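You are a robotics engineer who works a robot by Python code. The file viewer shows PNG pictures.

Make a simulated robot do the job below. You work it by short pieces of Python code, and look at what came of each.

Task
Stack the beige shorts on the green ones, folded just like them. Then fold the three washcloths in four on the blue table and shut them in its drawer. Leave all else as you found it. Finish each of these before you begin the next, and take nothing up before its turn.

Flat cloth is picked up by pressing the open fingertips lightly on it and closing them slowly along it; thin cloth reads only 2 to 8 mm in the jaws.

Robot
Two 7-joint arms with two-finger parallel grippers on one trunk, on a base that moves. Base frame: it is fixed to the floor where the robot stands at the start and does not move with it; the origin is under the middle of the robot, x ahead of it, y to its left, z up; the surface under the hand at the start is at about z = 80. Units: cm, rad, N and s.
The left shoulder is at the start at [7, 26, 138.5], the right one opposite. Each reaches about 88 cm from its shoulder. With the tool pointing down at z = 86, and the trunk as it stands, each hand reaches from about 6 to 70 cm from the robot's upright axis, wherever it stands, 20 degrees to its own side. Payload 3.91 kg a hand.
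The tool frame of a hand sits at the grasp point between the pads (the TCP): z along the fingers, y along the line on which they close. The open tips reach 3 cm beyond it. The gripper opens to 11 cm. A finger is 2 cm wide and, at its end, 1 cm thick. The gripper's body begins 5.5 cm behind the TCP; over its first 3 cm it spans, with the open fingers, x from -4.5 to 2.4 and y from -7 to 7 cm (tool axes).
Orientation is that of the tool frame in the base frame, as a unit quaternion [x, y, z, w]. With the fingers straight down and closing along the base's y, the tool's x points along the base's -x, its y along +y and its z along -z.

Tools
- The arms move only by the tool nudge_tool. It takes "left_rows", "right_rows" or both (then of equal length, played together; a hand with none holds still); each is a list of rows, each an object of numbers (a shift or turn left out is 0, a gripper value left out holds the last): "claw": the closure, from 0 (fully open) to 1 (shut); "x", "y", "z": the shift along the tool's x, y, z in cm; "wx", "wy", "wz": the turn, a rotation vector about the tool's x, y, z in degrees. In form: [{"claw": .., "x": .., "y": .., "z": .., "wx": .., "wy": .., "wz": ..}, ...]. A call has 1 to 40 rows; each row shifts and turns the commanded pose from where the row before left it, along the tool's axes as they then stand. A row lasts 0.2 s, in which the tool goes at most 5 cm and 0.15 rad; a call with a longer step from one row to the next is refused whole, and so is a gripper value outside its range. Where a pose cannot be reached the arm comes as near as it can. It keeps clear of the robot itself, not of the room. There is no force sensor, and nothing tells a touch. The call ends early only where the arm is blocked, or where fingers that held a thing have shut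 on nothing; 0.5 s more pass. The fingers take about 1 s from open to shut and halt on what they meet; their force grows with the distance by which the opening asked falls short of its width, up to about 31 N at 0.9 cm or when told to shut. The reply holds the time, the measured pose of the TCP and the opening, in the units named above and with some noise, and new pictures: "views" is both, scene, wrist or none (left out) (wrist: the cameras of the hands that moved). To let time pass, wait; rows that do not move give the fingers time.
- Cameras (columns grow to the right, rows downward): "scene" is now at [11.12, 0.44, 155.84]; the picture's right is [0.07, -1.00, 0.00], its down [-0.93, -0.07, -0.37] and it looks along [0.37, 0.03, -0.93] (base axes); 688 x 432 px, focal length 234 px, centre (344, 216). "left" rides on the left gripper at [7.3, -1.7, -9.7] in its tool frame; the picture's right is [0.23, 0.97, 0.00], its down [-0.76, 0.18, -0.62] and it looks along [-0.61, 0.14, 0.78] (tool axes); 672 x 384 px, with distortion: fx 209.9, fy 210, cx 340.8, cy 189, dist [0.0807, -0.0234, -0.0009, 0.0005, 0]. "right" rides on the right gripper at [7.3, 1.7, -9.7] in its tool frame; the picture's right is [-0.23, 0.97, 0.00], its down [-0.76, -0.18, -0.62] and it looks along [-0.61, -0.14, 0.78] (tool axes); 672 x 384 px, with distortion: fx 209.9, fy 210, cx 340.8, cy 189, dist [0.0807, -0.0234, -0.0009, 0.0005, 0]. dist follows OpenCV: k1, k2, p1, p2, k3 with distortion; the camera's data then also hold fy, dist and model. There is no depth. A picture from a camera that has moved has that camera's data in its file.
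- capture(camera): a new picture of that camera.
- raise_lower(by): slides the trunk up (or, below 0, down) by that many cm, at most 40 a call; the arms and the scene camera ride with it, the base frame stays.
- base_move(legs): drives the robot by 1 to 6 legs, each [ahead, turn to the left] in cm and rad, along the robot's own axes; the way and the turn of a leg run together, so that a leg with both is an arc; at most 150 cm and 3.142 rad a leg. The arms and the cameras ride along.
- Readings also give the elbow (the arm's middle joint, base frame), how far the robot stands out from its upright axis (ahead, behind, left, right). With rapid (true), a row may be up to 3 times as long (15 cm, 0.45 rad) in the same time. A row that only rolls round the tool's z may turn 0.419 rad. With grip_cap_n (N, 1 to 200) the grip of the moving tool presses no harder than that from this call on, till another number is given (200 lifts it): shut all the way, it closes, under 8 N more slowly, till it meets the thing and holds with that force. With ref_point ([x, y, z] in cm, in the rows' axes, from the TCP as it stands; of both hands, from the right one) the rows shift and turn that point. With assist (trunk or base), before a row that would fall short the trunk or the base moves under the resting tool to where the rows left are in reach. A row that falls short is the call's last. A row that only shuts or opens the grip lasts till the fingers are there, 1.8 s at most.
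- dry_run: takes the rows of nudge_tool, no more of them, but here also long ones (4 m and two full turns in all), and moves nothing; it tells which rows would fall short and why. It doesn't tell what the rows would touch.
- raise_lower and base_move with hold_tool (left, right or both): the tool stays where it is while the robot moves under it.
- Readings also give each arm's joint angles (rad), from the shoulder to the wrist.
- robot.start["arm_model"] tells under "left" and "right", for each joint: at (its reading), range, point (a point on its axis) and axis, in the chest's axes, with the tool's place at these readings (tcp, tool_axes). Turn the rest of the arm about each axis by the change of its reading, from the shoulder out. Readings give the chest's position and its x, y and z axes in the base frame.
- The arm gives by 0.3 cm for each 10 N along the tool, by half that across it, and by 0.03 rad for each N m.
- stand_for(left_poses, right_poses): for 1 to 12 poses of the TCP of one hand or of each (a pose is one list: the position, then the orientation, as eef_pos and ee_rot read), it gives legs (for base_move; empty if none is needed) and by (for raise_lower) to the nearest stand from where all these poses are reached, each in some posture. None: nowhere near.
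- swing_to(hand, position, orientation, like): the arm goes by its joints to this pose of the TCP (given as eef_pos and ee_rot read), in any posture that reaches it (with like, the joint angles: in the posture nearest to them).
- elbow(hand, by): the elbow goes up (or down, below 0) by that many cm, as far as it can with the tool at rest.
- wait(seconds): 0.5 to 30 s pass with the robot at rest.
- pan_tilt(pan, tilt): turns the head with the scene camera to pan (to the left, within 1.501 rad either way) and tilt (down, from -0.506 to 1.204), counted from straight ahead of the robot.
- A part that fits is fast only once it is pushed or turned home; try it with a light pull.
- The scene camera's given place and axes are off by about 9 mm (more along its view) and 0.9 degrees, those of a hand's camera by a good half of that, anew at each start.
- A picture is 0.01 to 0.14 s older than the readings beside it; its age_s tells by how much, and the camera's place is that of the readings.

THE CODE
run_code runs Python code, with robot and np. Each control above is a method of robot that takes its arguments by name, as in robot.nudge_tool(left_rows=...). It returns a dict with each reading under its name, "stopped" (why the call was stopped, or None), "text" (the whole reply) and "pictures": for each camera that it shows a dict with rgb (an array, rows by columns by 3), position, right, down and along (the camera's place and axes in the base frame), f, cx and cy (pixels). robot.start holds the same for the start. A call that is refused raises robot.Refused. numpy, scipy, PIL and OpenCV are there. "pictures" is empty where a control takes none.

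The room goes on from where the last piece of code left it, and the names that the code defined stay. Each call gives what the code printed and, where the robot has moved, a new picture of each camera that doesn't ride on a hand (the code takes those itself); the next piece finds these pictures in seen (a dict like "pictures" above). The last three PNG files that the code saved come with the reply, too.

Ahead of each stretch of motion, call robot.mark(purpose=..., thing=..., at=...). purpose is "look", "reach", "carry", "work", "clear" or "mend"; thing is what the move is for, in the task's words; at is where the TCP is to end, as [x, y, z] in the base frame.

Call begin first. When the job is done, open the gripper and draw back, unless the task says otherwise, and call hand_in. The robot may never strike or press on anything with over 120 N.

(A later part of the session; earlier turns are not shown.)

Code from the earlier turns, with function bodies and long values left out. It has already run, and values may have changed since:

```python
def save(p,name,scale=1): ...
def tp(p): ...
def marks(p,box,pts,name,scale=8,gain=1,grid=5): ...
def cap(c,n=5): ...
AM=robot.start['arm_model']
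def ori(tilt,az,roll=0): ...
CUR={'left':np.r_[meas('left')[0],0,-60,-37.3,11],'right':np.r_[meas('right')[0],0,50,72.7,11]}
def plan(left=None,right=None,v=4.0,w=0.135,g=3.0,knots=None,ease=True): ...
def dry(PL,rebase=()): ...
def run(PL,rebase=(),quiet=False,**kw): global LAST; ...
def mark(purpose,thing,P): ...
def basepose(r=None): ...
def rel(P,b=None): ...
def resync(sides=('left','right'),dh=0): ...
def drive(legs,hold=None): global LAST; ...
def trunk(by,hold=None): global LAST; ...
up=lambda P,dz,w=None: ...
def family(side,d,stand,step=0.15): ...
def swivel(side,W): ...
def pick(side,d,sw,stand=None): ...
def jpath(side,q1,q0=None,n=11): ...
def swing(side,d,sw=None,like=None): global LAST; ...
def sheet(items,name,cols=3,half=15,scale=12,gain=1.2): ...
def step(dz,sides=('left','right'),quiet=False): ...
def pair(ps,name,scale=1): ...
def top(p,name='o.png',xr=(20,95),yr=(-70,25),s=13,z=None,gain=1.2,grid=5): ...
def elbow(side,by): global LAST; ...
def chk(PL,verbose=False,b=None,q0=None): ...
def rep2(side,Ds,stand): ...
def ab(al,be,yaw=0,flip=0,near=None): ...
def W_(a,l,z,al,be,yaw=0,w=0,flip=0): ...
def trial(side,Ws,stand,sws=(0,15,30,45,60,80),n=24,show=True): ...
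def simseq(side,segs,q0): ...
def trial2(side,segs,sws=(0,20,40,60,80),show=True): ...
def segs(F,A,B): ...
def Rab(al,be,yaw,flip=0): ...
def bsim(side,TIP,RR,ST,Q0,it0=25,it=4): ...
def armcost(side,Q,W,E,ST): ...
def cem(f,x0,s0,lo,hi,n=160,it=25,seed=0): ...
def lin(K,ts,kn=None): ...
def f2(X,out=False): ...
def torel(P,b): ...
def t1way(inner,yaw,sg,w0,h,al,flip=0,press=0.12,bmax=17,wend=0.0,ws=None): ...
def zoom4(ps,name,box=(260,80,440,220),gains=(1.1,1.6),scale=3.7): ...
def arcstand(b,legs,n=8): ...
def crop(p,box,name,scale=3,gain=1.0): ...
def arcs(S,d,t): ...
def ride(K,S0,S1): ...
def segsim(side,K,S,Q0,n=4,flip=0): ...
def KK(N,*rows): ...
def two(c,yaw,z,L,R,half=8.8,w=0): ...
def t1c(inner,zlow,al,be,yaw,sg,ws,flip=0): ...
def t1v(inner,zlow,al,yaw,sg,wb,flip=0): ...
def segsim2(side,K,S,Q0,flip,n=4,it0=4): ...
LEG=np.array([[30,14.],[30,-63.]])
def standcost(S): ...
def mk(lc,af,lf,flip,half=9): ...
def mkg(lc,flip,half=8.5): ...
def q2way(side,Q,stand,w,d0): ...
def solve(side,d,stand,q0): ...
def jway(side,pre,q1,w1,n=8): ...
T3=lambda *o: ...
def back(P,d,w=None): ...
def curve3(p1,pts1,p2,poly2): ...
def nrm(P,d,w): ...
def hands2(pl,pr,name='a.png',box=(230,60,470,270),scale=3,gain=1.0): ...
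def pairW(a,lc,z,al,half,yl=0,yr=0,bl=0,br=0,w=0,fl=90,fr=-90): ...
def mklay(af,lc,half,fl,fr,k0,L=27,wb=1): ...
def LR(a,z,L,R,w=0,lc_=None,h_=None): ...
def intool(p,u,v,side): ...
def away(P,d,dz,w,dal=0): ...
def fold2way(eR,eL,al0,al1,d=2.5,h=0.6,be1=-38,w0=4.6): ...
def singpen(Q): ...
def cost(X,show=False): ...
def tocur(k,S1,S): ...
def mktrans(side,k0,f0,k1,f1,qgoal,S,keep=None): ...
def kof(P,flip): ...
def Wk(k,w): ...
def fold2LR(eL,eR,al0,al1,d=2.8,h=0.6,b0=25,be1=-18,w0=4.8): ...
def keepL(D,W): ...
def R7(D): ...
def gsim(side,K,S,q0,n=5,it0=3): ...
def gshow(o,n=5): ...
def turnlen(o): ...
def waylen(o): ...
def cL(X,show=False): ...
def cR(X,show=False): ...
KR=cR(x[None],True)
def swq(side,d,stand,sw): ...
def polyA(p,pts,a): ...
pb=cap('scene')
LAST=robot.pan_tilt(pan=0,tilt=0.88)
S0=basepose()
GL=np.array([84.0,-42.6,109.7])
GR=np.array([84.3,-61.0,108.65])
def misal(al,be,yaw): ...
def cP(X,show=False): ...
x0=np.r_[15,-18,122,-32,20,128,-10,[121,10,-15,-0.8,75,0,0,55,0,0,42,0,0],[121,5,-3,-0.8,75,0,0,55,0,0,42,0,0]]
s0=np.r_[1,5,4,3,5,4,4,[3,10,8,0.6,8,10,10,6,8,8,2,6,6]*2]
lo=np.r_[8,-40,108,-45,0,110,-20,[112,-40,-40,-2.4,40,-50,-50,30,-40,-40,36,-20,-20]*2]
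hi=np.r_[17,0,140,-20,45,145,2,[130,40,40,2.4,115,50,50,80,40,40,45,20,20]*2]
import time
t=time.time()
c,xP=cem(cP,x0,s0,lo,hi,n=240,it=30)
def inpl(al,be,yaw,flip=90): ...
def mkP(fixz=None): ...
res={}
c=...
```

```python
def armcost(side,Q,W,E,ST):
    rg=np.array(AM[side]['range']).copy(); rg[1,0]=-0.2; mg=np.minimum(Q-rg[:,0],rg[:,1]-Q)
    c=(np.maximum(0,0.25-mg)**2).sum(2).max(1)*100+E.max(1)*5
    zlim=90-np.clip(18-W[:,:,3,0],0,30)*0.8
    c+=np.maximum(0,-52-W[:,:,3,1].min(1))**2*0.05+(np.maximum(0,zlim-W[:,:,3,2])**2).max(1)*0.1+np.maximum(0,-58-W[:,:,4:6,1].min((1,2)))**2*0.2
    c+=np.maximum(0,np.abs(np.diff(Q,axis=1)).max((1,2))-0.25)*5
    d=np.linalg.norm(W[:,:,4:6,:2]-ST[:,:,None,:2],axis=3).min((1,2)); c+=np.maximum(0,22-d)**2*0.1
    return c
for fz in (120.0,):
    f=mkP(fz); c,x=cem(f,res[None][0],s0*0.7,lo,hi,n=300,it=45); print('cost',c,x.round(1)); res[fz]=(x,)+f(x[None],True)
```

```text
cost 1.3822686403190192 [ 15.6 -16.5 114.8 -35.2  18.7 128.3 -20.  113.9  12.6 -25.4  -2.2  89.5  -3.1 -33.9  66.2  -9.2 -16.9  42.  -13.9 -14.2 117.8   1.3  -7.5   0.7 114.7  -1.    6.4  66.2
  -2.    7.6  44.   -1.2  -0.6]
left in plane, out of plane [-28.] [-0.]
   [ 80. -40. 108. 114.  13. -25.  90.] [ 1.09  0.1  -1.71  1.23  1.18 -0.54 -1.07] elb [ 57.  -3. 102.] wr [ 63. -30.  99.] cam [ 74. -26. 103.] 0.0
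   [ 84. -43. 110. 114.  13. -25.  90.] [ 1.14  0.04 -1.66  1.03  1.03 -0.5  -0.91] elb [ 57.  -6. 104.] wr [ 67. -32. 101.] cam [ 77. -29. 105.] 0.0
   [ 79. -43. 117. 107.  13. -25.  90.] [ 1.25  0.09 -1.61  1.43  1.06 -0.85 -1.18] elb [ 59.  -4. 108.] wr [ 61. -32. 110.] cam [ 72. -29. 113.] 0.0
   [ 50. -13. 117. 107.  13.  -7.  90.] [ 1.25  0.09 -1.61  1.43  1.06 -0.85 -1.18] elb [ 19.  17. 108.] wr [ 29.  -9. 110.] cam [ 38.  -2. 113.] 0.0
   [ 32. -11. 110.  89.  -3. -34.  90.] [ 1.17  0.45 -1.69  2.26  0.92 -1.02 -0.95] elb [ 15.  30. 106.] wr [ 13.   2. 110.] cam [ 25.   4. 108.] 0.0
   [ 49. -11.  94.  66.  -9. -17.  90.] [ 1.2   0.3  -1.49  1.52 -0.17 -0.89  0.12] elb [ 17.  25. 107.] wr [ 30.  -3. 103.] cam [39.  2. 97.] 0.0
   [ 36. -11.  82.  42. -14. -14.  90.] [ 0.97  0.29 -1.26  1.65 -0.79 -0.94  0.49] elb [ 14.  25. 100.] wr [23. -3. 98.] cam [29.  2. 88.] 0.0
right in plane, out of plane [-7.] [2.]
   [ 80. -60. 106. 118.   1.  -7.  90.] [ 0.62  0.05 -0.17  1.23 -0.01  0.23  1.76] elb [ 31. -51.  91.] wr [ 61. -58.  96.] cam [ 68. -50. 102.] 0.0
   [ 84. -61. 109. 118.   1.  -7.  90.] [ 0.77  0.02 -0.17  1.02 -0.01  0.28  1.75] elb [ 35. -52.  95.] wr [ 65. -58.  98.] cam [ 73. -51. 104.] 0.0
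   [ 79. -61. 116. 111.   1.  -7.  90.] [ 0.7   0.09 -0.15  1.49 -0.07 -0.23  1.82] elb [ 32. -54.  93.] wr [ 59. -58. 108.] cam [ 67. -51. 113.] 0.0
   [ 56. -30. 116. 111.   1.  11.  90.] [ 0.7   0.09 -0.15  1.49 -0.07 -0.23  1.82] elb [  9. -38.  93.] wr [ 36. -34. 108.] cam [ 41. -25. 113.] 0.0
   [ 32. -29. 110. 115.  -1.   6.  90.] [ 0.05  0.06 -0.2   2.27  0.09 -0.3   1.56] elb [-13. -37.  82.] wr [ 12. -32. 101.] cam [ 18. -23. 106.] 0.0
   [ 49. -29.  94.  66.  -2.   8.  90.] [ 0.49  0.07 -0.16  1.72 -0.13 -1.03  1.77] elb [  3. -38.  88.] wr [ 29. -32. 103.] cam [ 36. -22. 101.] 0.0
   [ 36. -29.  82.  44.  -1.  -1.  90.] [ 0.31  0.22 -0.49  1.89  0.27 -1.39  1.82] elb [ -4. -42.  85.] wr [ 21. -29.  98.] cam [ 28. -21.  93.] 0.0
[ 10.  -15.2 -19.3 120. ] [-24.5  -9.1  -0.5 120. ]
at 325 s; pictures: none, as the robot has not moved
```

```python
xP,outP,S1,S2=res[None]; S1=S1.copy(); print(S1)
angL=(116,12,-21); angR=(120,4,-7)
preL=np.r_[GL[0]-7,GL[1]+2.4,GL[2]-2,angL]; preR=np.r_[GR[0]-7,GR[1]+0.8,GR[2]-2,angR]
def rid(k): o=tocur(k,S1,S0)[:]; o=np.array(o); o[2]+=S0[3]-S1[3]; return o
kL1=rid(preL); kR1=rid(preR); print(kL1.round(1),kR1.round(1))
qL=np.array(LAST['left_joint angles']); qR=np.array(LAST['right_joint angles'])
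kL0=np.r_[kof(CUR['left'],0),0]; kR0=KR[2].copy(); print(kL0.round(1),kR0.round(1))
def mkT(side,k0_,k1_,q0,G,ang):
    def cost(X,show=False):
        N=len(X); B=np.stack([k0_,k0_+(k1_-k0_)/3,k0_+2*(k1_-k0_)/3,k1_]); K=np.tile(B,(N,1,1)); K[:,1]+=X[:,:7]; K[:,2]+=X[:,7:14]
        o=gsim(side,K,S0,q0,9); pre=preL if side=='left' else preR
        K2=KK(N,list(pre)+[90],list(G)+list(ang)+[90],[G[0]-5,G[1],G[2]+7,ang[0]-7,ang[1],ang[2],90]); o2=gsim(side,K2,S1,o['Q'][:,-1],3)
        c=o['c']+o2['c']+singpen(o['Q'])+turnlen(o)*3e-3+waylen(o)*6e-3+np.maximum(0,np.minimum(90,k0_[2]+np.arange(28)*0.5)-o['D'][...,2]).max(1)**2*0.3+np.maximum(0,90-o['cam'][...,2].min(1))**2*0.2
        c+=((o2['Q'][:,0]-outP[side][2])**2).sum(1)*0.3
        if side=='left': c+=np.maximum(0,-28-o['D'][...,1].min(1))**2*0.1
        if show: gshow(o,3); gshow(o2,3); return K[0],o
        return c
    return cost
sT=[3,3,3,12,15,20,20]*2; hT=np.array([12,12,12,45,50,60,60]*2,float); KT={}; OT={}
for s,k0_,k1_,q0,G,ang in (('left',kL0,np.r_[kL1,90],qL,GL,angL),('right',kR0,np.r_[kR1,90],qR,GR,angR)):
    f=mkT(s,k0_,k1_,q0,G,ang); c0=f(np.zeros((1,14)))[0]; c,x=cem(f,np.zeros(14),sT,-hT,hT,n=240,it=30); print(s,c0,c); KT[s],OT[s]=f(x[None],True)
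```

```text
[  9.97869213 -15.45091394 -21.46955893 119.58172364]
[ 66.2 -14.1 116.2 116.   12.   -2.3] [ 72.9 -32.9 115.1 120.    4.   11.7]
[ 56.  -26.   87.   44.   -8.    1.6   0. ] [ 50.8 -40.  100.   66.1 -40.   15.1   0. ]
left 59.684169086059384 1.1429934503424561
   [ 56. -26.  87.  44.  -8.   2.   0.] [ 0.92 -0.11 -1.33  1.24 -0.51 -1.31  1.98] elb [ 33.   5. 106.] wr [ 41. -24. 103.] cam [ 41. -28.  91.] 0.0
   [ 56. -21.  91.  48. -21. -18.   9.] [ 1.    0.26 -1.4   1.64 -0.48 -0.89  1.85] elb [ 35.  19. 109.] wr [ 42. -11. 105.] cam [ 41. -15.  94.] 0.0
   [ 55. -16.  96.  51. -35. -38.  17.] [ 1.06  0.52 -1.38  1.69 -0.45 -0.28  1.65] elb [ 34.  28. 112.] wr [ 47.   1. 107.] cam [44. -4. 97.] 0.0
   [ 55. -11. 100.  55. -48. -58.  26.] [ 1.16  0.62 -1.37  1.49 -0.55  0.4   1.47] elb [ 34.  31. 116.] wr [ 54.  10. 109.] cam [49.  4. 99.] 0.0
   [ 57. -11. 103.  67. -34. -55.  37.] [ 1.09  0.67 -1.37  1.71 -0.3   0.01  1.16] elb [ 32.  33. 114.] wr [ 49.   8. 110.] cam [49.  2. 99.] 0.0
   [ 59. -12. 105.  80. -20. -51.  48.] [ 1.02  0.65 -1.39  1.8   0.   -0.24  0.66] elb [ 31.  33. 112.] wr [ 46.   5. 109.] cam [52.  1. 99.] 0.0
   [ 60. -13. 107.  92.  -6. -47.  59.] [ 0.95  0.58 -1.43  1.76  0.34 -0.27  0.07] elb [ 31.  30. 109.] wr [ 45.   3. 106.] cam [ 55.   1. 100.] 0.0
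   [ 62. -13. 110. 100.  -0. -32.  69.] [ 0.89  0.43 -1.44  1.73  0.69 -0.43 -0.47] elb [ 32.  25. 106.] wr [ 44.  -2. 106.] cam [ 55.  -1. 103.] 0.0
   [ 64. -14. 113. 108.   6. -17.  80.] [ 0.89  0.25 -1.45  1.59  1.02 -0.45 -0.99] elb [ 32.  19. 105.] wr [ 44.  -7. 106.] cam [ 55.  -2. 107.] 0.0
   [ 66. -14. 116. 116.  12.  -2.  90.] [ 0.92  0.09 -1.48  1.36  1.24 -0.41 -1.4 ] elb [ 33.  12. 105.] wr [ 46. -11. 107.] cam [ 55.  -4. 111.] 0.0
   [ 77. -40. 108. 116.  12. -21.  90.] [ 0.92  0.09 -1.48  1.36  1.24 -0.41 -1.4 ] elb [54. -5. 97.] wr [ 59. -31.  98.] cam [ 70. -27. 102.] 0.0
   [ 84. -43. 110. 116.  12. -21.  90.] [ 1.02  0.02 -1.4   1.06  1.04 -0.36 -1.15] elb [ 55.  -8. 100.] wr [ 66. -34. 100.] cam [ 77. -29. 104.] 0.0
   [ 79. -43. 117. 109.  12. -21.  90.] [ 1.09  0.05 -1.37  1.44  1.13 -0.71 -1.48] elb [ 57.  -7. 103.] wr [ 60. -34. 110.] cam [ 71. -29. 112.] 0.0
right 4.031697086323942 1.4318285237400592
   [ 51. -40. 100.  66. -40.  15.   0.] [ 0.07  0.38 -0.42  2.23  0.4  -0.98 -0.59] elb [  5. -52.  93.] wr [ 30. -40. 107.] cam [ 35. -44.  97.] 0.0
   [ 51. -39. 101.  74. -38.  11.  20.] [ 0.06  0.39 -0.4   2.22  0.33 -0.85 -0.11] elb [  5. -52.  93.] wr [ 30. -40. 106.] cam [ 36. -41.  96.] 0.0
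   [ 52. -39. 103.  83. -35.   7.  41.] [ 0.04  0.37 -0.38  2.19  0.29 -0.7   0.3 ] elb [  4. -51.  93.] wr [ 30. -40. 105.] cam [ 37. -37.  96.] 0.0
   [ 52. -38. 104.  91. -33.   4.  61.] [ 0.03  0.34 -0.36  2.15  0.28 -0.54  0.68] elb [  4. -50.  92.] wr [ 30. -40. 104.] cam [ 38. -34.  98.] 0.0
   [ 54. -37. 106. 100. -19.   8.  67.] [ 0.07  0.39 -0.33  2.04  0.15 -0.28  1.17] elb [  5. -52.  93.] wr [ 33. -41. 102.] cam [ 40. -33.  99.] 0.0
   [ 56. -37. 107. 109.  -5.  12.  73.] [ 0.12  0.33 -0.3   1.9   0.11 -0.03  1.51] elb [  7. -50.  93.] wr [ 36. -42. 100.] cam [ 42. -31. 101.] 0.0
   [ 58. -36. 109. 118.  10.  16.  78.] [ 0.17  0.21 -0.26  1.77  0.11  0.17  1.79] elb [  9. -46.  92.] wr [ 39. -40.  98.] cam [ 44. -30. 104.] 0.0
   [ 63. -35. 111. 119.   8.  14.  82.] [ 0.31  0.16 -0.27  1.64  0.1   0.16  1.81] elb [ 14. -44.  93.] wr [ 44. -38. 100.] cam [ 49. -29. 106.] 0.0
   [ 68. -34. 113. 119.   6.  13.  86.] [ 0.45  0.11 -0.27  1.48  0.09  0.18  1.83] elb [ 19. -43.  95.] wr [ 49. -37. 102.] cam [ 54. -28. 108.] 0.0
   [ 73. -33. 115. 120.   4.  12.  90.] [ 0.59  0.06 -0.27  1.3   0.08  0.23  1.85] elb [ 24. -41.  98.] wr [ 54. -36. 104.] cam [ 59. -27. 110.] 0.0
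   [ 77. -60. 107. 120.   4.  -7.  90.] [ 0.59  0.06 -0.27  1.3   0.08  0.23  1.85] elb [ 28. -52.  90.] wr [ 58. -57.  96.] cam [ 66. -50. 102.] 0.0
   [ 84. -61. 109. 120.   4.  -7.  90.] [ 0.82 -0.01 -0.26  0.92  0.08  0.36  1.85] elb [ 35. -52.  96.] wr [ 65. -58.  98.] cam [ 73. -51. 104.] 0.0
   [ 79. -61. 116. 113.   4.  -7.  90.] [ 0.73  0.08 -0.26  1.44  0.01 -0.16  1.89] elb [ 32. -54.  93.] wr [ 59. -58. 107.] cam [ 67. -51. 112.] 0.0
at 325 s; pictures: none, as the robot has not moved
```

```python
def toway(D,w0,w1,idx):
    out=[]; prev=None
    for i in idx:
        d=D[i]; t=ab(d[3],d[4],d[5],d[6],near=None if prev is None else prev[5])
        P=np.array(list(d[:3])+t+[w0+(w1-w0)*i/(len(D)-1)])
        if prev is not None: P[4]+=360*np.round((prev[4]-P[4])/360)
        out.append(P); prev=P
    return out
def handgap(PL):
    def pts(d,s):
        R=ori(*d[3:6]); L=[[0,0,0],[0,0,-8.5],[0,6,-10],[0,-6,-10],[8.3,-1.7 if s=='left' else 1.7,-12.7],[0,0,-16],[0,0,-22]]; return d[:3]+np.array(L)@R.T
    n=max(len(v) for v in PL.values()); g=lambda s,i: PL[s][i] if s in PL else CUR[s]
    return min(np.linalg.norm(pts(g('left',i),'left')[:,None]-pts(g('right',i),'right')[None],axis=2).min() for i in range(n))
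idx=[3,6,9,12,15,18,21,24,27]
WL=toway(OT['left']['D'][0],4,6.5,idx); WR=toway(OT['right']['D'][0],3.5,6.5,idx)
print(np.array(WL).round(0)); print(CUR['left'].round(0),CUR['right'].round(0),WR[0].round(0))
PL=plan(left=WL,right=WR); ok=chk(PL); print('gap',handgap(PL)); r=dry(PL)
```

```text
[[ 56. -21.  91.  51. -37. -19.   4.]
 [ 55. -16.  96.  59. -63. -25.   5.]
 [ 55. -11. 100.  68. -86. -28.   5.]
 [ 57. -11. 103.  72. -68.   0.   5.]
 [ 59. -12. 105.  81. -54.  27.   5.]
 [ 60. -13. 107.  92. -47.  53.   6.]
 [ 62. -13. 110. 100. -32.  69.   6.]
 [ 64. -14. 113. 108. -19.  86.   6.]
 [ 66. -14. 116. 115.  -8. 103.   6.]]
[ 56. -26.  87.  45.  -7. -11.   4.] [ 51. -40. 100.  72.  -1. -43.   4.] [ 51. -39. 101.  78.   2. -18.   4.]
left n 33 err 0.0 elbow l 5..33 zmin 105 end [ 33.  12. 105.] wrist lmin -24 amax 54 camz 91.3 j2min -0.11 margin j5 0.23 qend [ 0.92  0.09 -1.47  1.36  1.24 -0.4  -1.4 ]
right n 33 err 0.0 elbow l -52..-41 zmin 92 end [ 24. -41.  98.] wrist lmin -44 amax 54 camz 96.0 j2min 0.06 margin j4 0.28 qend [ 0.59  0.06 -0.27  1.3   0.08  0.23  1.85]
gap 10.319528442342257
rows 33
every row is in reach
at 325 s; pictures: scene
```

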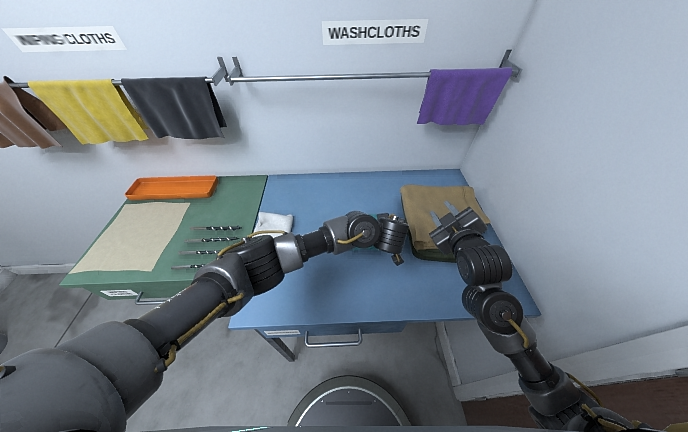

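```python
print([round(handgap({s:PL[s][i:i+1] for s in PL}),1) for i in range(0,34,2)])
mark('reach','purple washcloth',W_(*GL,*angL,0,90))
if ok and 'every row' in r['text']:
    run(PL); ps=cap('scene'); top(ps,'o.png',xr=(25,75),yr=(-40,22),s=16,z=81.5)
```

```text
[np.float64(10.3), np.float64(11.2), np.float64(14.0), np.float64(18.6), np.float64(24.1), np.float64(26.6), np.float64(27.1), np.float64(26.6), np.float64(25.8), np.float64(25.1), np.float64(24.1), np.float64(23.1), np.float64(21.4), np.float64(19.2), np.float64(17.7), np.float64(16.3), np.float64(14.4)]
left tip [ 66.15 -14.17 116.31] err [-0.02 -0.08  0.12] rot [ 0.3 -0.   0.1] w 6.48 elb [ 33.  12. 105.] q [ 0.91  0.08 -1.45  1.36  1.23 -0.39 -1.41]
right tip [ 72.85 -32.95 115.26] err [-0.02 -0.03  0.11] rot [ 0.1  0.1 -0.1] w 6.43 elb [ 24. -41.  98.] q [ 0.59  0.05 -0.25  1.3   0.06  0.22  1.83]
base [ -5.5 -12.5] -2.7 chest z 128.1 t 332.2 stopped None
at 332 s; pictures: scene, o.png
```

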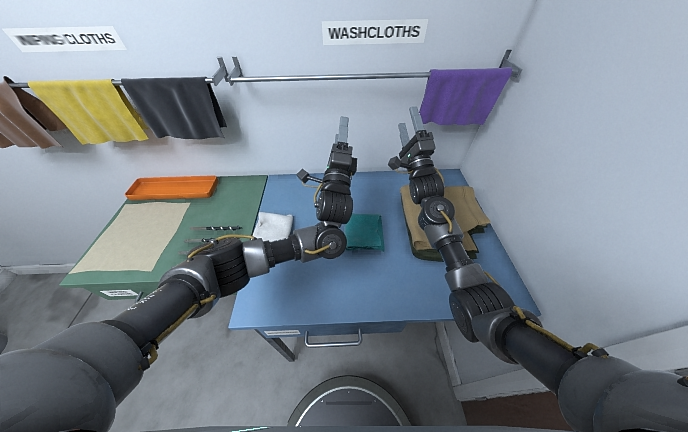

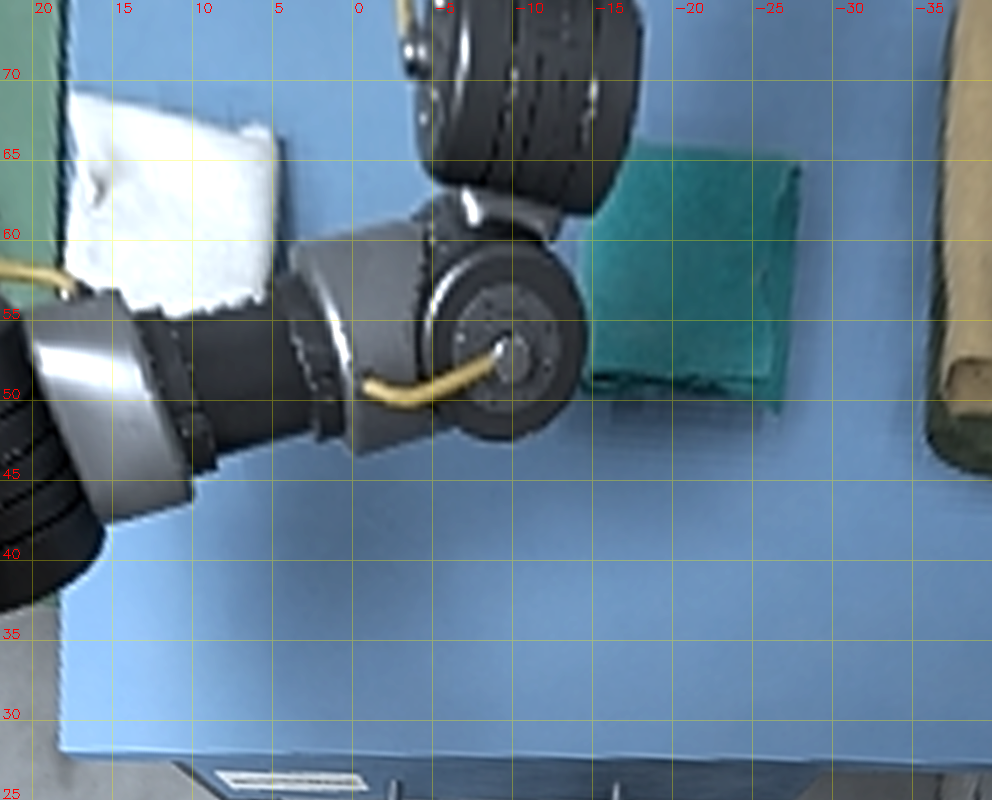

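```python
drive([[15.4,np.radians(-17.8)]])
b=basepose()
if CUR['right'][1]>-62 and not LAST['stopped']:
    trunk(-8.3)
pl=cap('left'); pr=cap('right'); ps=cap('scene'); pair([pl,pr],'a.png',1.2)
```

```text
left tip [ 77.15 -38.46 116.31] err [0. 0. 0.] rot [ 0. -0. -0.] w 6.48 elb [ 54.  -4. 105.] q [ 0.91  0.08 -1.45  1.36  1.22 -0.39 -1.41]
right tip [ 77.8  -58.34 115.28] err [0. 0. 0.] rot [ 0. -0. -0.] w 6.43 elb [ 29. -51.  98.] q [ 0.58  0.05 -0.25  1.3   0.06  0.23  1.83]
base [  9.2 -14.9] -20.1 chest z 128.11 t 334.4 stopped None
left tip [ 77.16 -38.47 108.06] err [ 0.01 -0.01  0.02] rot [ 0. -0. -0.] w 6.48 elb [54. -4. 97.] q [ 0.91  0.08 -1.45  1.36  1.22 -0.39 -1.41]
right tip [ 77.8  -58.39 107.05] err [-0.   -0.05  0.03] rot [-0.1 -0.1 -0. ] w 6.43 elb [ 29. -51.  90.] q [ 0.59  0.05 -0.25  1.3   0.07  0.23  1.83]
base [  9.2 -14.9] -20.1 chest z 119.84 t 336.0 stopped None
at 336 s; pictures: scene, a.png
```

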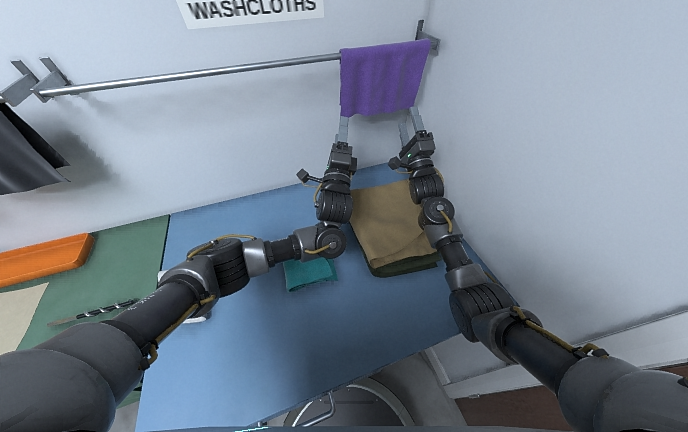

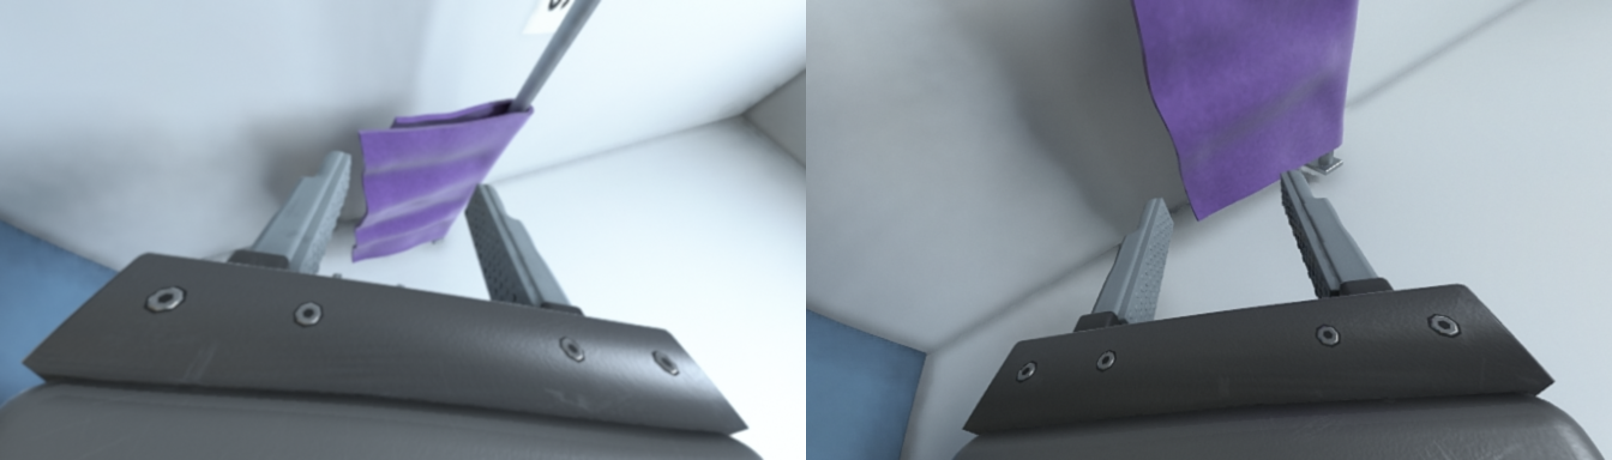

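```python
hands2(pl,pr,'a.png',box=(260,60,460,240),scale=4); marks(ps,(325,30,445,135),[],'b.png',scale=8,gain=1.3)
```

```text
at 336 s; pictures: a.png, b.png
```

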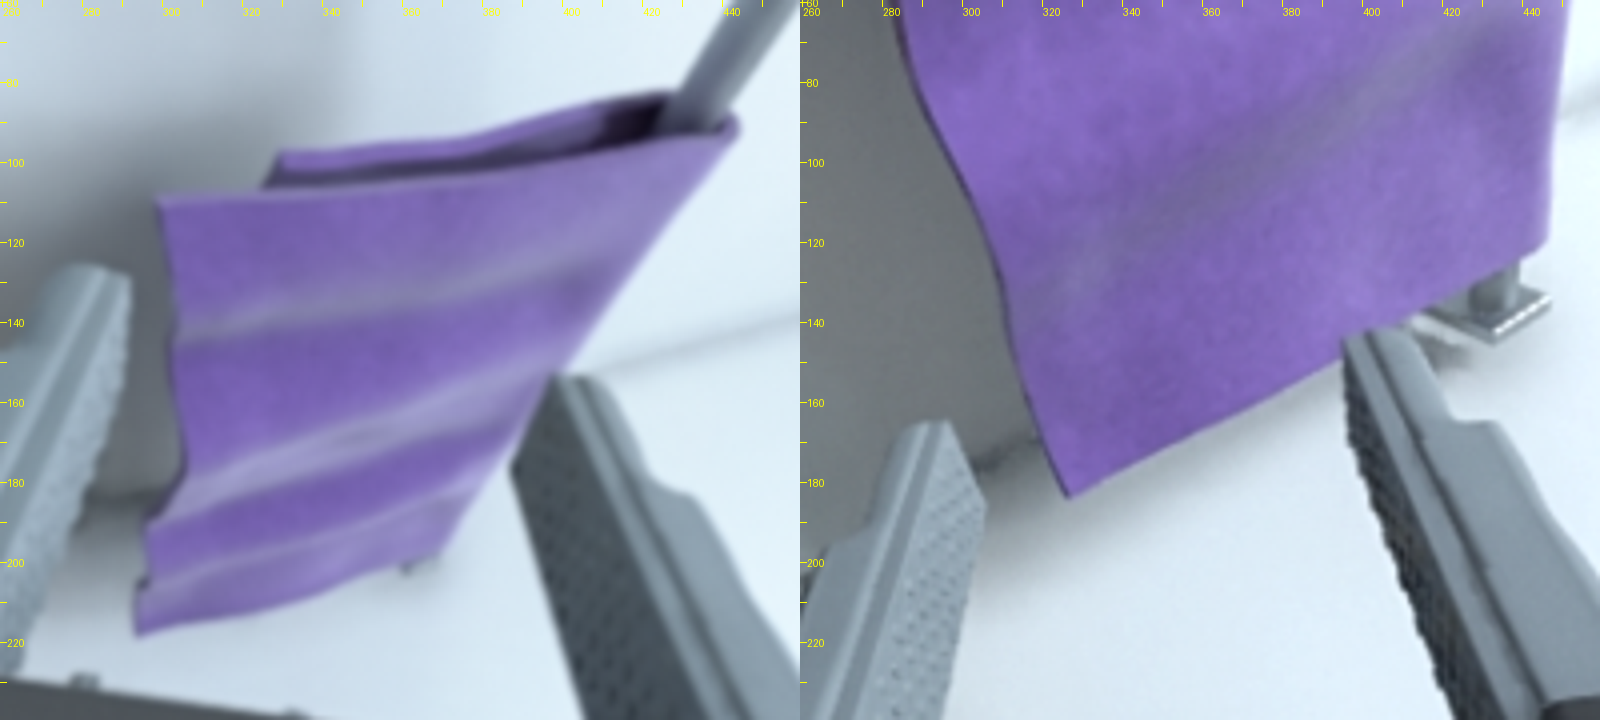

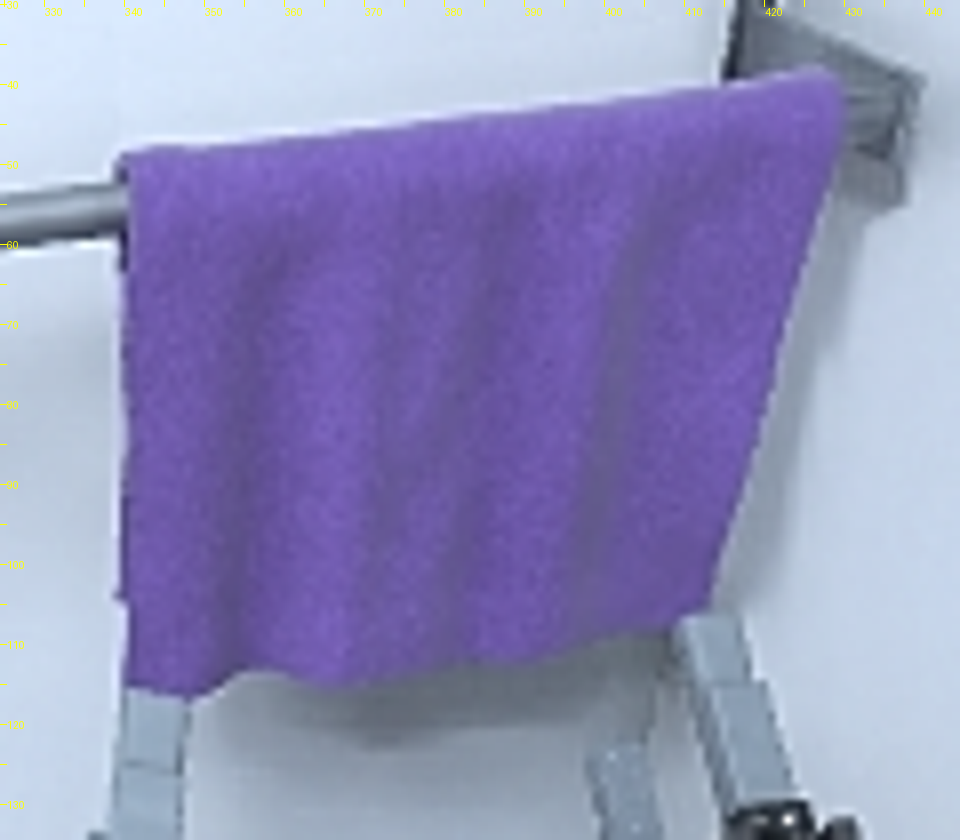

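```python
print('right corner',T3((pl,293.3,218),(pr,326.3,183.7)),T3((ps,412,108),(pr,326.3,183.7)))
print('left corner',T3((pl,298.5,109),(ps,340,117)), 'back flap',T3((pl,329,98),(ps,339,104)))
print(curve3(pl,[(299,112),(301.5,125),(303,137),(302,150),(304,165),(305,176)],ps,[(340,117.3),(344,117),(349,116.2),(353,114),(358,113),(362,114.3),(366,115.3),(372,114.2)]))
print(curve3(pr,[(325,180),(319,168),(314,153),(310,135),(306,118),(298,100),(289,82)],ps,[(412,108),(406,108.3),(400,109),(395,110),(388,112),(381,112),(372,114.2)]))
print(curve3(pr,[(325,180),(319,168),(314,153),(310,135)],pl,[(293.3,218),(293,210),(294,204),(296,200),(295,192),(300,185),(305,176)]))
```

```text
right corner [ 82.8 -63.4 106.4] [ 82.3 -63.1 106.4]
left corner [ 83.5 -40.5 107.3] back flap [ 84.5 -40.7 110.4]
[[ 83.2 -40.5 107.3   0. ]
 [ 82.8 -41.5 107.3   0. ]
 [ 82.6 -42.7 107.4   0. ]
 [ 83.1 -45.3 107.6   0. ]
 [ 82.2 -46.6 107.5   0. ]
 [ 81.4 -47.5 107.4   0. ]]
[[ 82.4 -62.5 106.4   0. ]
 [ 82.7 -61.2 106.4   0. ]
 [ 82.7 -59.5 106.5   0. ]
 [ 82.4 -57.6 106.7   0. ]
 [ 82.1 -56.1 106.8   0. ]
 [ 82.1 -54.7 106.7   0. ]
 [ 82.5 -53.6 106.7   0. ]]
[[ 85.2 -65.  107.1   0. ]
 [ 83.8 -62.  106.7   0. ]
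 [ 83.6 -60.1 106.7   0. ]
 [ 83.5 -58.3 107.    0. ]]
at 336 s; pictures: none, as the robot has not moved
```

```python
GLw=W_(83.9,-43.1,109.55,116,12,-21,6.5,90); GRw=W_(84.2,-61.0,108.7,120,4,-7,6.5,90)
PL=plan(left=[back(GLw,3),GLw],right=[back(GRw,3),GRw],v=2.5)
ok=chk(PL); r=dry(PL); print(handgap(PL))
```

```text
left n 5 err 0.0 elbow l -9..-3 zmin 97 end [ 54.  -9. 100.] wrist lmin -34 amax 66 camz 102.4 j2min -0.04 margin j5 0.27 qend [ 1.01 -0.04 -1.37  0.96  1.   -0.3  -1.13]
right n 5 err 0.0 elbow l -52..-51 zmin 90 end [ 35. -52.  96.] wrist lmin -58 amax 65 camz 102.2 j2min 0.01 margin j2 0.41 qend [ 0.81  0.01 -0.23  0.93  0.06  0.36  1.84]
rows 5
every row is in reach
11.997692867454514
at 336 s; pictures: scene
```

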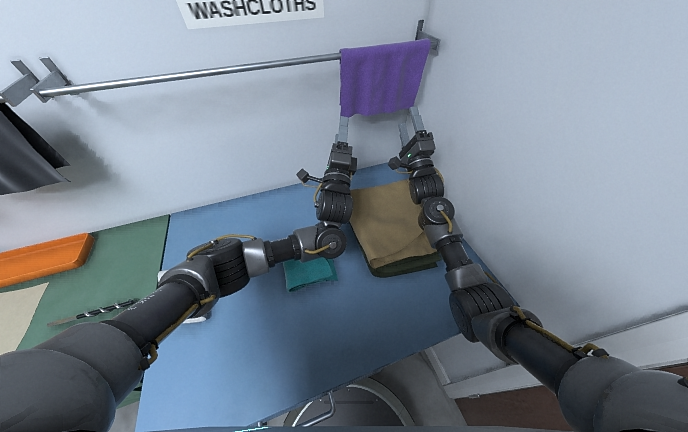

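```python
if ok and 'every row' in r['text']:
    run(PL); pl=cap('left'); pr=cap('right'); hands2(pl,pr,'a.png',box=(230,40,470,250),scale=3)
```

```text
left tip [ 83.91 -43.23 109.5 ] err [ 0.01 -0.13 -0.05] rot [ 0.1 -0.   0. ] w 6.48 elb [ 54.  -9. 100.] q [ 1.   -0.05 -1.34  0.96  1.   -0.28 -1.14]
right tip [ 84.19 -61.07 108.62] err [-0.01 -0.07 -0.08] rot [-0.1 -0.2 -0.1] w 6.43 elb [ 35. -52.  96.] q [ 0.81  0.   -0.22  0.93  0.05  0.37  1.83]
base [  9.2 -14.9] -20.1 chest z 119.83 t 337.4 stopped None
at 338 s; pictures: scene, a.png
```

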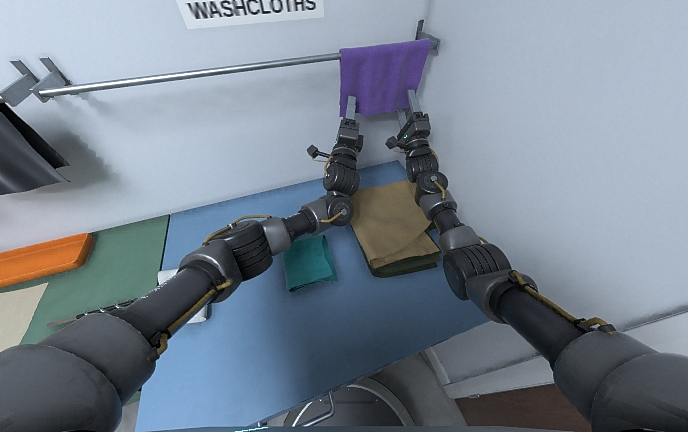

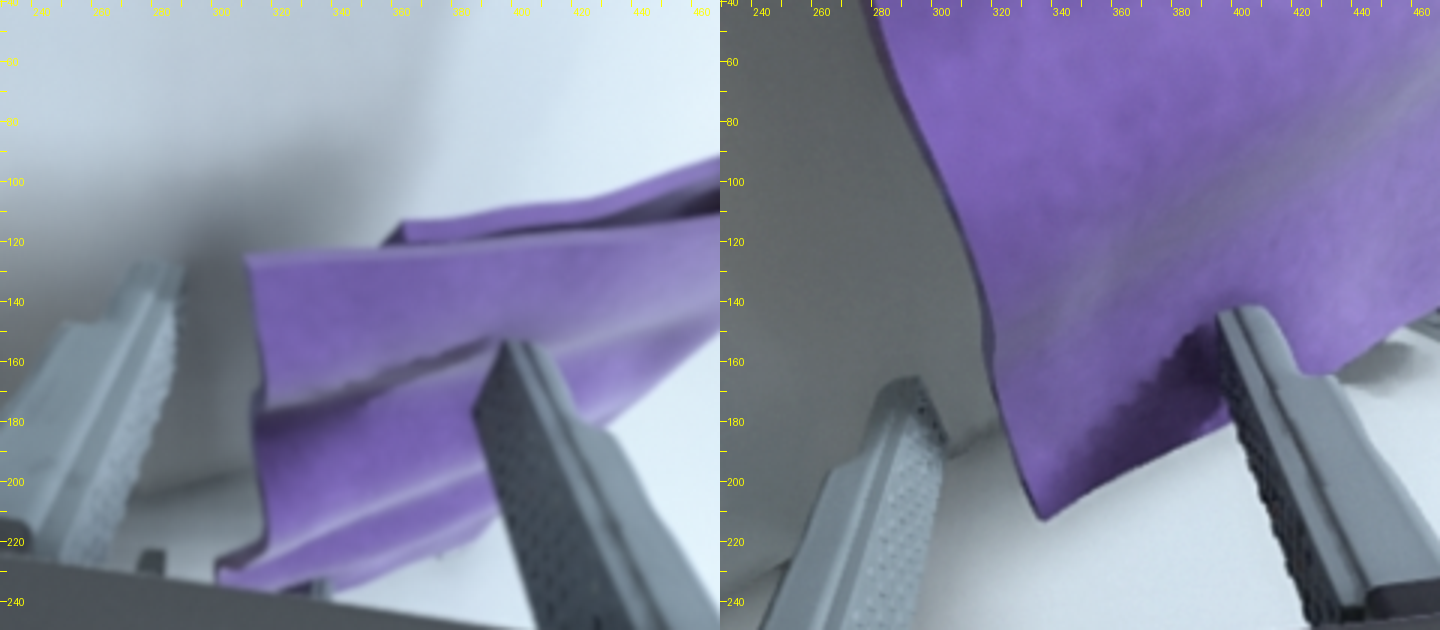

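```python
cl=lambda G:[nrm(G,0.9,4.4),nrm(G,0.7,2),nrm(G,0.3,0)]
PL=plan(left=cl(GLw),right=cl(GRw),g=1.0,ease=False)
run(PL); pl=cap('left'); pr=cap('right'); hands2(pl,pr,'a.png',box=(230,40,470,250),scale=3)
```

```text
left tip [ 83.78 -43.22 109.75] err [ 0.02 -0.11 -0.06] rot [0.2 0.  0. ] w 0.53 elb [ 54.  -9. 100.] q [ 1.   -0.04 -1.34  0.97  0.99 -0.29 -1.15]
right tip [ 84.05 -61.05 108.86] err [ 0.   -0.05 -0.1 ] rot [-0.  -0.1 -0.2] w 0.3 elb [ 35. -52.  96.] q [ 0.8   0.   -0.22  0.95  0.05  0.35  1.83]
base [  9.2 -14.9] -20.1 chest z 119.84 t 340.2 stopped None
at 341 s; pictures: scene, a.png
```

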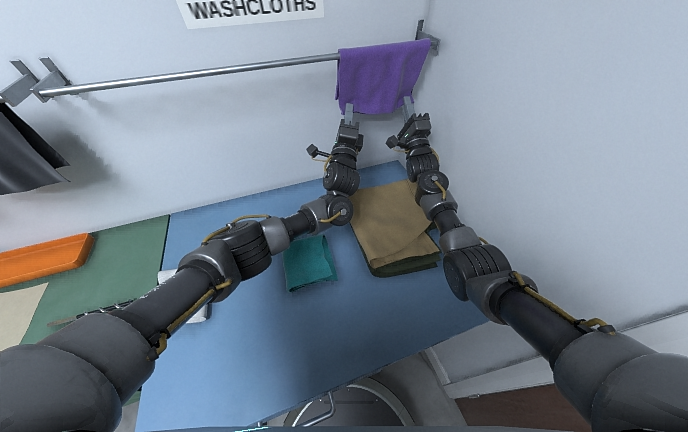

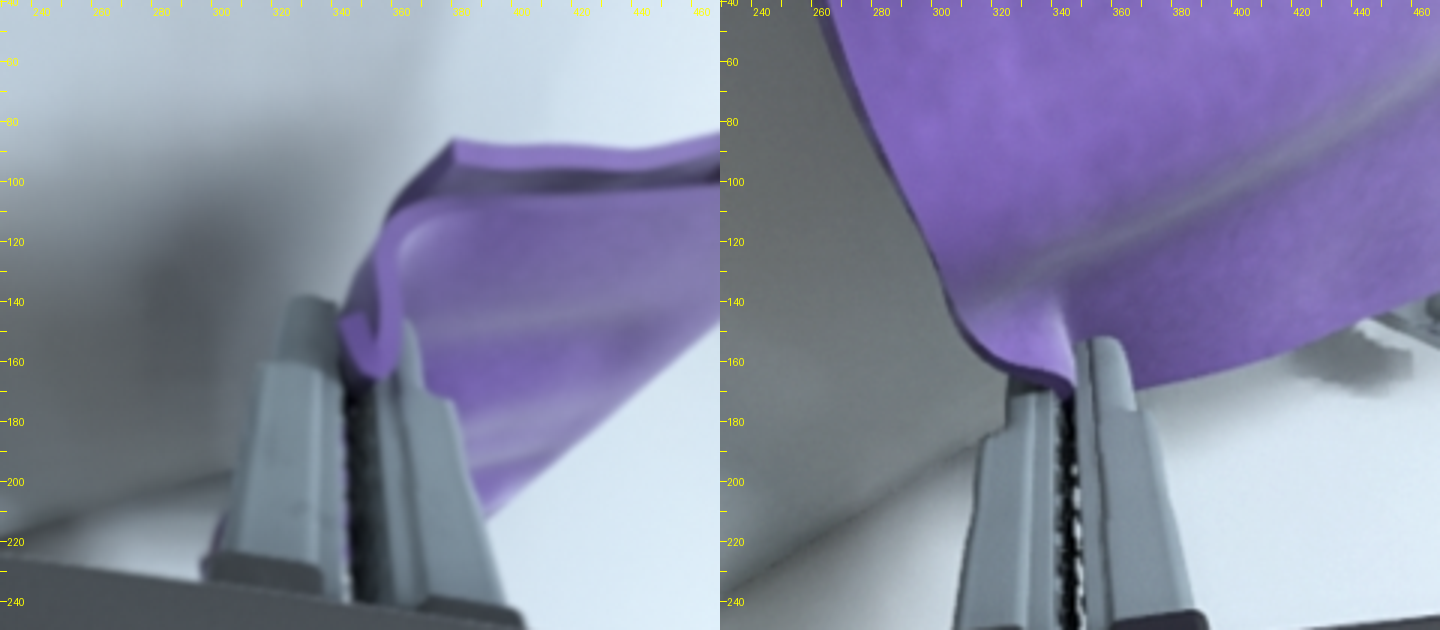

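```python
S1=basepose(); q1={s:np.array(LAST[s+'_joint angles']) for s in ('left','right')}
k1={s:kof(CUR[s],90) for s in q1}; print(k1)
f0={s:float(inpl(*k1[s][3:6])[0]) for s in q1}; print(f0)
def cQ(X,show=False):
    N=len(X); x=X.T
    Sa=arcs(np.tile(S1,(N,1)),np.full(N,-20.),np.zeros(N)); S2=arcs(Sa,x[0],x[1]); S2[:,3]=x[2]; lc_=x[3]; af=34.5
    c=np.maximum(0,-24-S2[:,0])**2*0.05+3e-3*(x[2]-129)**2; out={}
    for j,s in enumerate(('left','right')):
        a2,b2,y2,a3,b3,y3,a4,b4,y4=x[4+9*j:13+9*j]; sg=1 if s=='left' else -1; k=k1[s]
        K=KK(N,list(k)+[90],[k[0]-6,k[1]+1,k[2]+0.5,k[3]-8,k[4],k[5],90]); o1=gsim(s,K,S1,q1[s],3)
        kr=ride(K[:,1,:6],np.tile(S1,(N,1)),S2); kr[:,2]+=S2[:,3]-S1[3]; l=lc_+sg*9.5
        K2=KK(N,list(kr.T)+[90],[af-3,l,110,a2,b2,y2,90],[af+14.5,l,94.3,a3,b3,y3,90],[af+2,l,81.7,a4,b4,y4,90])
        o2=gsim(s,K2,S2,o1['Q'][:,-1],7); c=c+o1['c']+o2['c']+singpen(o2['Q'])+waylen(o2)*3e-3
        for (A,B_,Y),w in (((a2,b2,y2),.5),((a3,b3,y3),.5),((a4,b4,y4),1)):
            f,p_=inpl(A,B_,Y); c=c+8e-4*w*((f-f0[s]*.5)**2+p_**2)
        c=c+4e-4*(3*(a4-42)**2+.2*(a2-75)**2+.2*(a3-55)**2); out[s]=(K[0],K2[0])
        if show: gshow(o1,3); gshow(o2,7)
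    if show: print(Sa[0].round(1),S2[0].round(1)); return out,S2[0]
    return c
x0=np.r_[-14,22,130,-8,[85,-4,-20,58,-6,-10,42,-8,-7],[95,0,2,60,0,2,41,-3,-2]]
c,xQ=cem(cQ,x0,np.r_[2,5,3,4,[8,8,8,5,6,6,2,5,5]*2],np.r_[-25,0,120,-22,[40,-50,-50,30,-40,-40,36,-20,-20]*2],np.r_[-5,45,140,3,[115,50,50,80,40,40,45,20,20]*2],n=300,it=35)
print(c,xQ.round(1)); outQ,S2=cQ(xQ[None],True)
```

```text
{'left': array([ 83.75713314, -43.10520794, 109.81374597, 116.00000456,  11.999988  , -20.99997805]), 'right': array([ 84.04890941, -60.99970777, 108.95917474, 120.00000049,   3.999996  ,  -6.99999297])}
{'left': -24.032125403966, 'right': -8.057112616228373}
1.0002909405108715 [-15.3  21.2 130.3 -16.9  84.3  -0.8 -22.1  58.9  -6.3 -11.5  42.7  -8.4  -7.7  97.4   0.3   1.6  61.7  -0.9   3.2  42.   -2.4  -2.6]
   [ 84. -43. 110. 116.  12. -21.  90.] [ 1.   -0.04 -1.34  0.98  1.   -0.29 -1.15] elb [ 54.  -9. 100.] wr [ 66. -34. 100.] cam [ 76. -30. 104.] 0.0
   [ 78. -42. 110. 108.  12. -21.  90.] [ 0.96  0.01 -1.37  1.37  1.13 -0.58 -1.46] elb [54. -7. 99.] wr [ 59. -33. 104.] cam [ 69. -29. 106.] 0.0
   [ 49.  -6. 121. 108.  12.   0.  90.] [ 0.96  0.01 -1.37  1.37  1.13 -0.58 -1.46] elb [ 14.  18. 109.] wr [ 28.  -5. 114.] cam [ 37.   3. 117.] 0.0
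   [ 32.  -7. 110.  84.  -1. -22.  90.] [ 0.7   0.2  -1.47  2.1   1.21 -0.91 -1.61] elb [  7.  26. 102.] wr [ 11.   1. 112.] cam [ 22.   5. 110.] 0.0
   [ 49.  -7.  94.  59.  -6. -12.  90.] [ 0.78  0.07 -1.03  1.28  0.06 -0.89 -0.64] elb [ 10.  21. 104.] wr [ 31.  -2. 106.] cam [38.  4. 99.] 0.0
   [36. -7. 82. 43. -8. -8. 90.] [ 0.54  0.09 -1.04  1.42  0.02 -1.06 -0.58] elb [ 3. 22. 99.] wr [22. -3. 98.] cam [27.  3. 89.] 0.0
   [ 84. -61. 109. 120.   4.  -7.  90.] [ 0.8   0.01 -0.22  0.95  0.05  0.35  1.83] elb [ 35. -52.  96.] wr [ 65. -58.  98.] cam [ 72. -51. 104.] 0.0
   [ 78. -60. 109. 112.   4.  -7.  90.] [ 0.61  0.08 -0.22  1.44  0.01 -0.07  1.85] elb [ 29. -53.  91.] wr [ 58. -57. 101.] cam [ 66. -50. 106.] 0.0
   [ 56. -23. 120. 112.   4.  14.  90.] [ 0.61  0.08 -0.22  1.44  0.01 -0.07  1.85] elb [  7. -34. 101.] wr [ 36. -27. 112.] cam [ 41. -18. 117.] 0.0
   [ 32. -26. 110.  97.   0.   2.  90.] [-0.08  0.05 -0.26  2.26  0.28 -0.46  1.45] elb [-17. -33.  92.] wr [ 10. -27. 107.] cam [ 17. -18. 110.] 0.0
   [ 49. -26.  94.  62.  -1.   3.  90.] [ 0.38  0.05 -0.18  1.57  0.08 -0.88  1.65] elb [  0. -33.  96.] wr [ 30. -27. 105.] cam [ 37. -19. 102.] 0.0
   [ 36. -26.  82.  42.  -2.  -3.  90.] [ 0.18  0.09 -0.38  1.67  0.45 -1.11  1.56] elb [ -7. -34.  94.] wr [ 22. -25.  98.] cam [ 29. -17.  93.] 0.0
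[ -9.1  -8.2 -20.2 119.8] [-24.2  -5.7   1.  130.3]
at 341 s; pictures: none, as the robot has not moved
```

```python
mark('carry','purple washcloth',W_(33,-17,108,90,0,0,0,90))
PL=plan(left=[Wk(outQ['left'][0][1],0)],right=[Wk(outQ['right'][0][1]+np.array([0,0.3,0.6,0,0,0,0]),0)],v=2.5)
ok=chk(PL); r=dry(PL)
if ok and 'every row' in r['text']:
    run(PL,quiet=True)
    if not LAST['stopped']:
        trunk(10)
        if LAST['left_width']>0.15 and LAST['right_width']>0.15:
            drive([[-20,0],[-15.5,np.radians(21)]])
    pl=cap('left'); pr=cap('right'); pair([pl,pr],'a.png',1.2)
```

```text
left n 4 err 0.0 elbow l -9..-7 zmin 99 end [54. -7. 99.] wrist lmin -34 amax 66 camz 104.2 j2min -0.04 margin j5 0.34 qend [ 0.96  0.01 -1.37  1.37  1.13 -0.58 -1.46]
right n 4 err 0.0 elbow l -52..-52 zmin 91 end [ 29. -52.  91.] wrist lmin -58 amax 65 camz 104.2 j2min 0.01 margin j2 0.42 qend [ 0.61  0.08 -0.22  1.45  0.01 -0.08  1.84]
rows 4
every row is in reach
left tip [ 77.8  -42.19 120.22] err [ 0.05 -0.08 -0.02] rot [-0.  -0.  -0.1] w 0.42 elb [ 54.  -7. 109.] q [ 0.98  0.01 -1.39  1.36  1.14 -0.59 -1.45]
right tip [ 78.05 -59.76 119.86] err [ 0.   -0.06 -0.13] rot [-0.1  0.2 -0.2] w 0.3 elb [ 29. -53. 101.] q [ 0.61  0.09 -0.24  1.45  0.03 -0.09  1.85]
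base [  9.2 -14.9] -20.1 chest z 129.79 t 344.6 stopped None
left tip [ 49.12  -5.98 120.25] err [0. 0. 0.] rot [-0. -0. -0.] w 0.42 elb [ 14.  18. 109.] q [ 0.98  0.01 -1.39  1.36  1.14 -0.59 -1.45]
right tip [ 55.79 -22.26 119.89] err [0. 0. 0.] rot [-0. -0.  0.] w 0.3 elb [  8. -34. 101.] q [ 0.62  0.09 -0.24  1.45  0.02 -0.08  1.86]
base [-24.3  -5.8] 1.1 chest z 129.79 t 348.1 stopped None
at 350 s; pictures: scene, a.png
```

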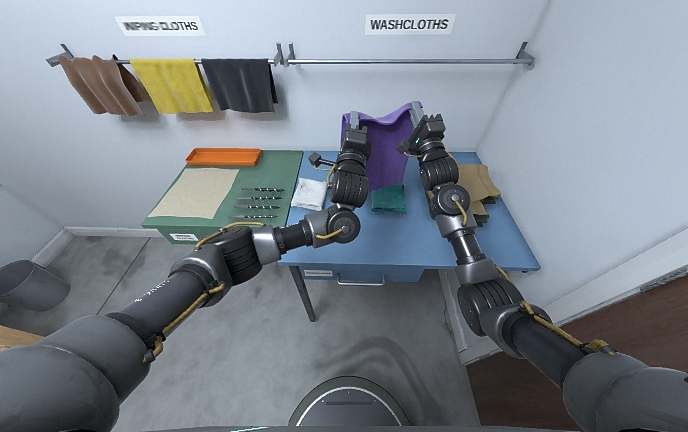

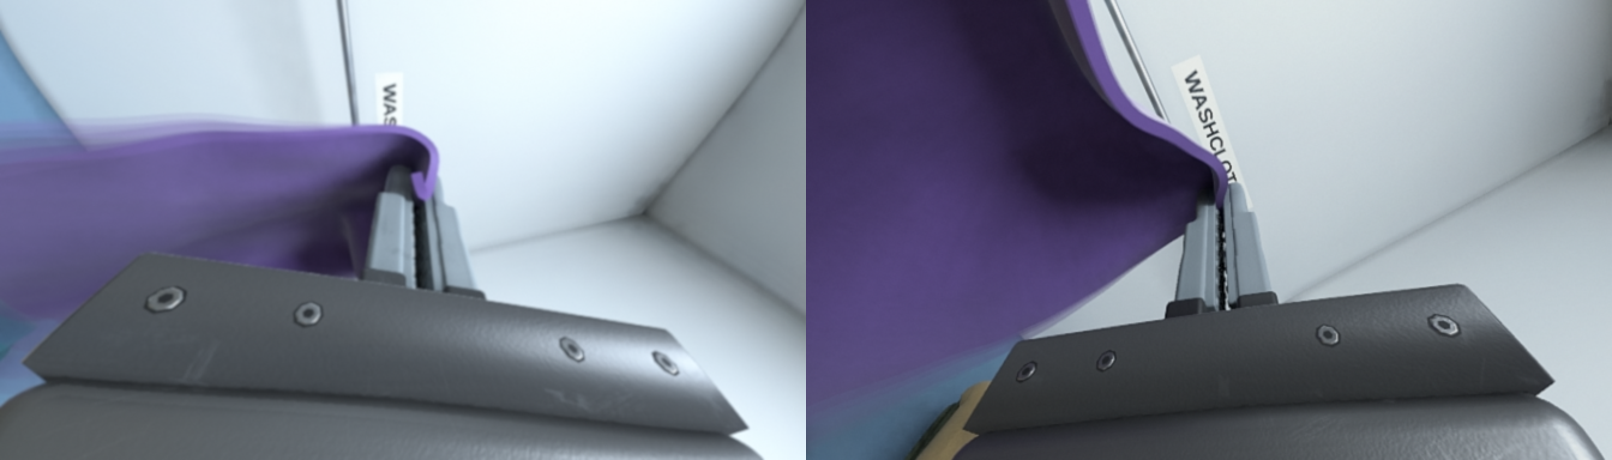

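```python
af=33.6; lc=-16.5; h=9.5; FL=90; FR=90
AL2=np.array([84,-1,-22.]); AR2=np.array([97,0,2.]); AL3=np.array([59,-6,-11.5]); AR3=np.array([62,-1,3.]); AL4=np.array([42.7,-8.4,-7.7]); AR4=np.array([42,-2.4,-2.6])
mix=lambda A,B,t: A+(B-A)*t
kLc=kof(CUR['left'],90)[3:]; kRc=kof(CUR['right'],90)[3:]
seq=[(af+8,111.5,mix(kLc,AL2,.65),mix(kRc,AR2,.65)),(af-3,110,AL2,AR2),(af,106.3,mix(AL2,AL3,.2),mix(AR2,AR3,.2)),(af+6.5,101,mix(AL2,AL3,.55),mix(AR2,AR3,.55)),(af+14,94.3,AL3,AR3)]
WL=[];WR=[]
for a_,z_,L_,R_ in seq:
    l_,r_=LR(a_,z_,L_,R_); l_[2]-=0.7; WL.append(l_); WR.append(r_)
PLall=plan(left=WL,right=WR,v=3.0); ok=chk(PLall); r=dry(PLall); print(handgap(PLall))
pl=cap('left'); pr=cap('right'); ps=cap('scene'); pair([pl,pr],'a.png',1.2); marks(ps,(300,90,460,230),[],'b.png',scale=6,grid=10,gain=1.3)
```

```text
left n 19 err 0.0 elbow l 18..27 zmin 101 end [  9.  21. 103.] wrist lmin -5 amax 29 camz 98.3 j2min 0.01 margin j5 0.26 qend [ 0.74  0.08 -1.02  1.34  0.1  -0.92 -0.69]
right n 19 err 0.0 elbow l -36..-32 zmin 92 end [ -1. -32.  95.] wrist lmin -30 amax 36 camz 102.1 j2min 0.04 margin j4 0.23 qend [ 0.35  0.04 -0.19  1.64  0.12 -0.9   1.62]
rows 19
every row is in reach
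11.737299639260419
at 354 s; pictures: scene, a.png, b.png
```

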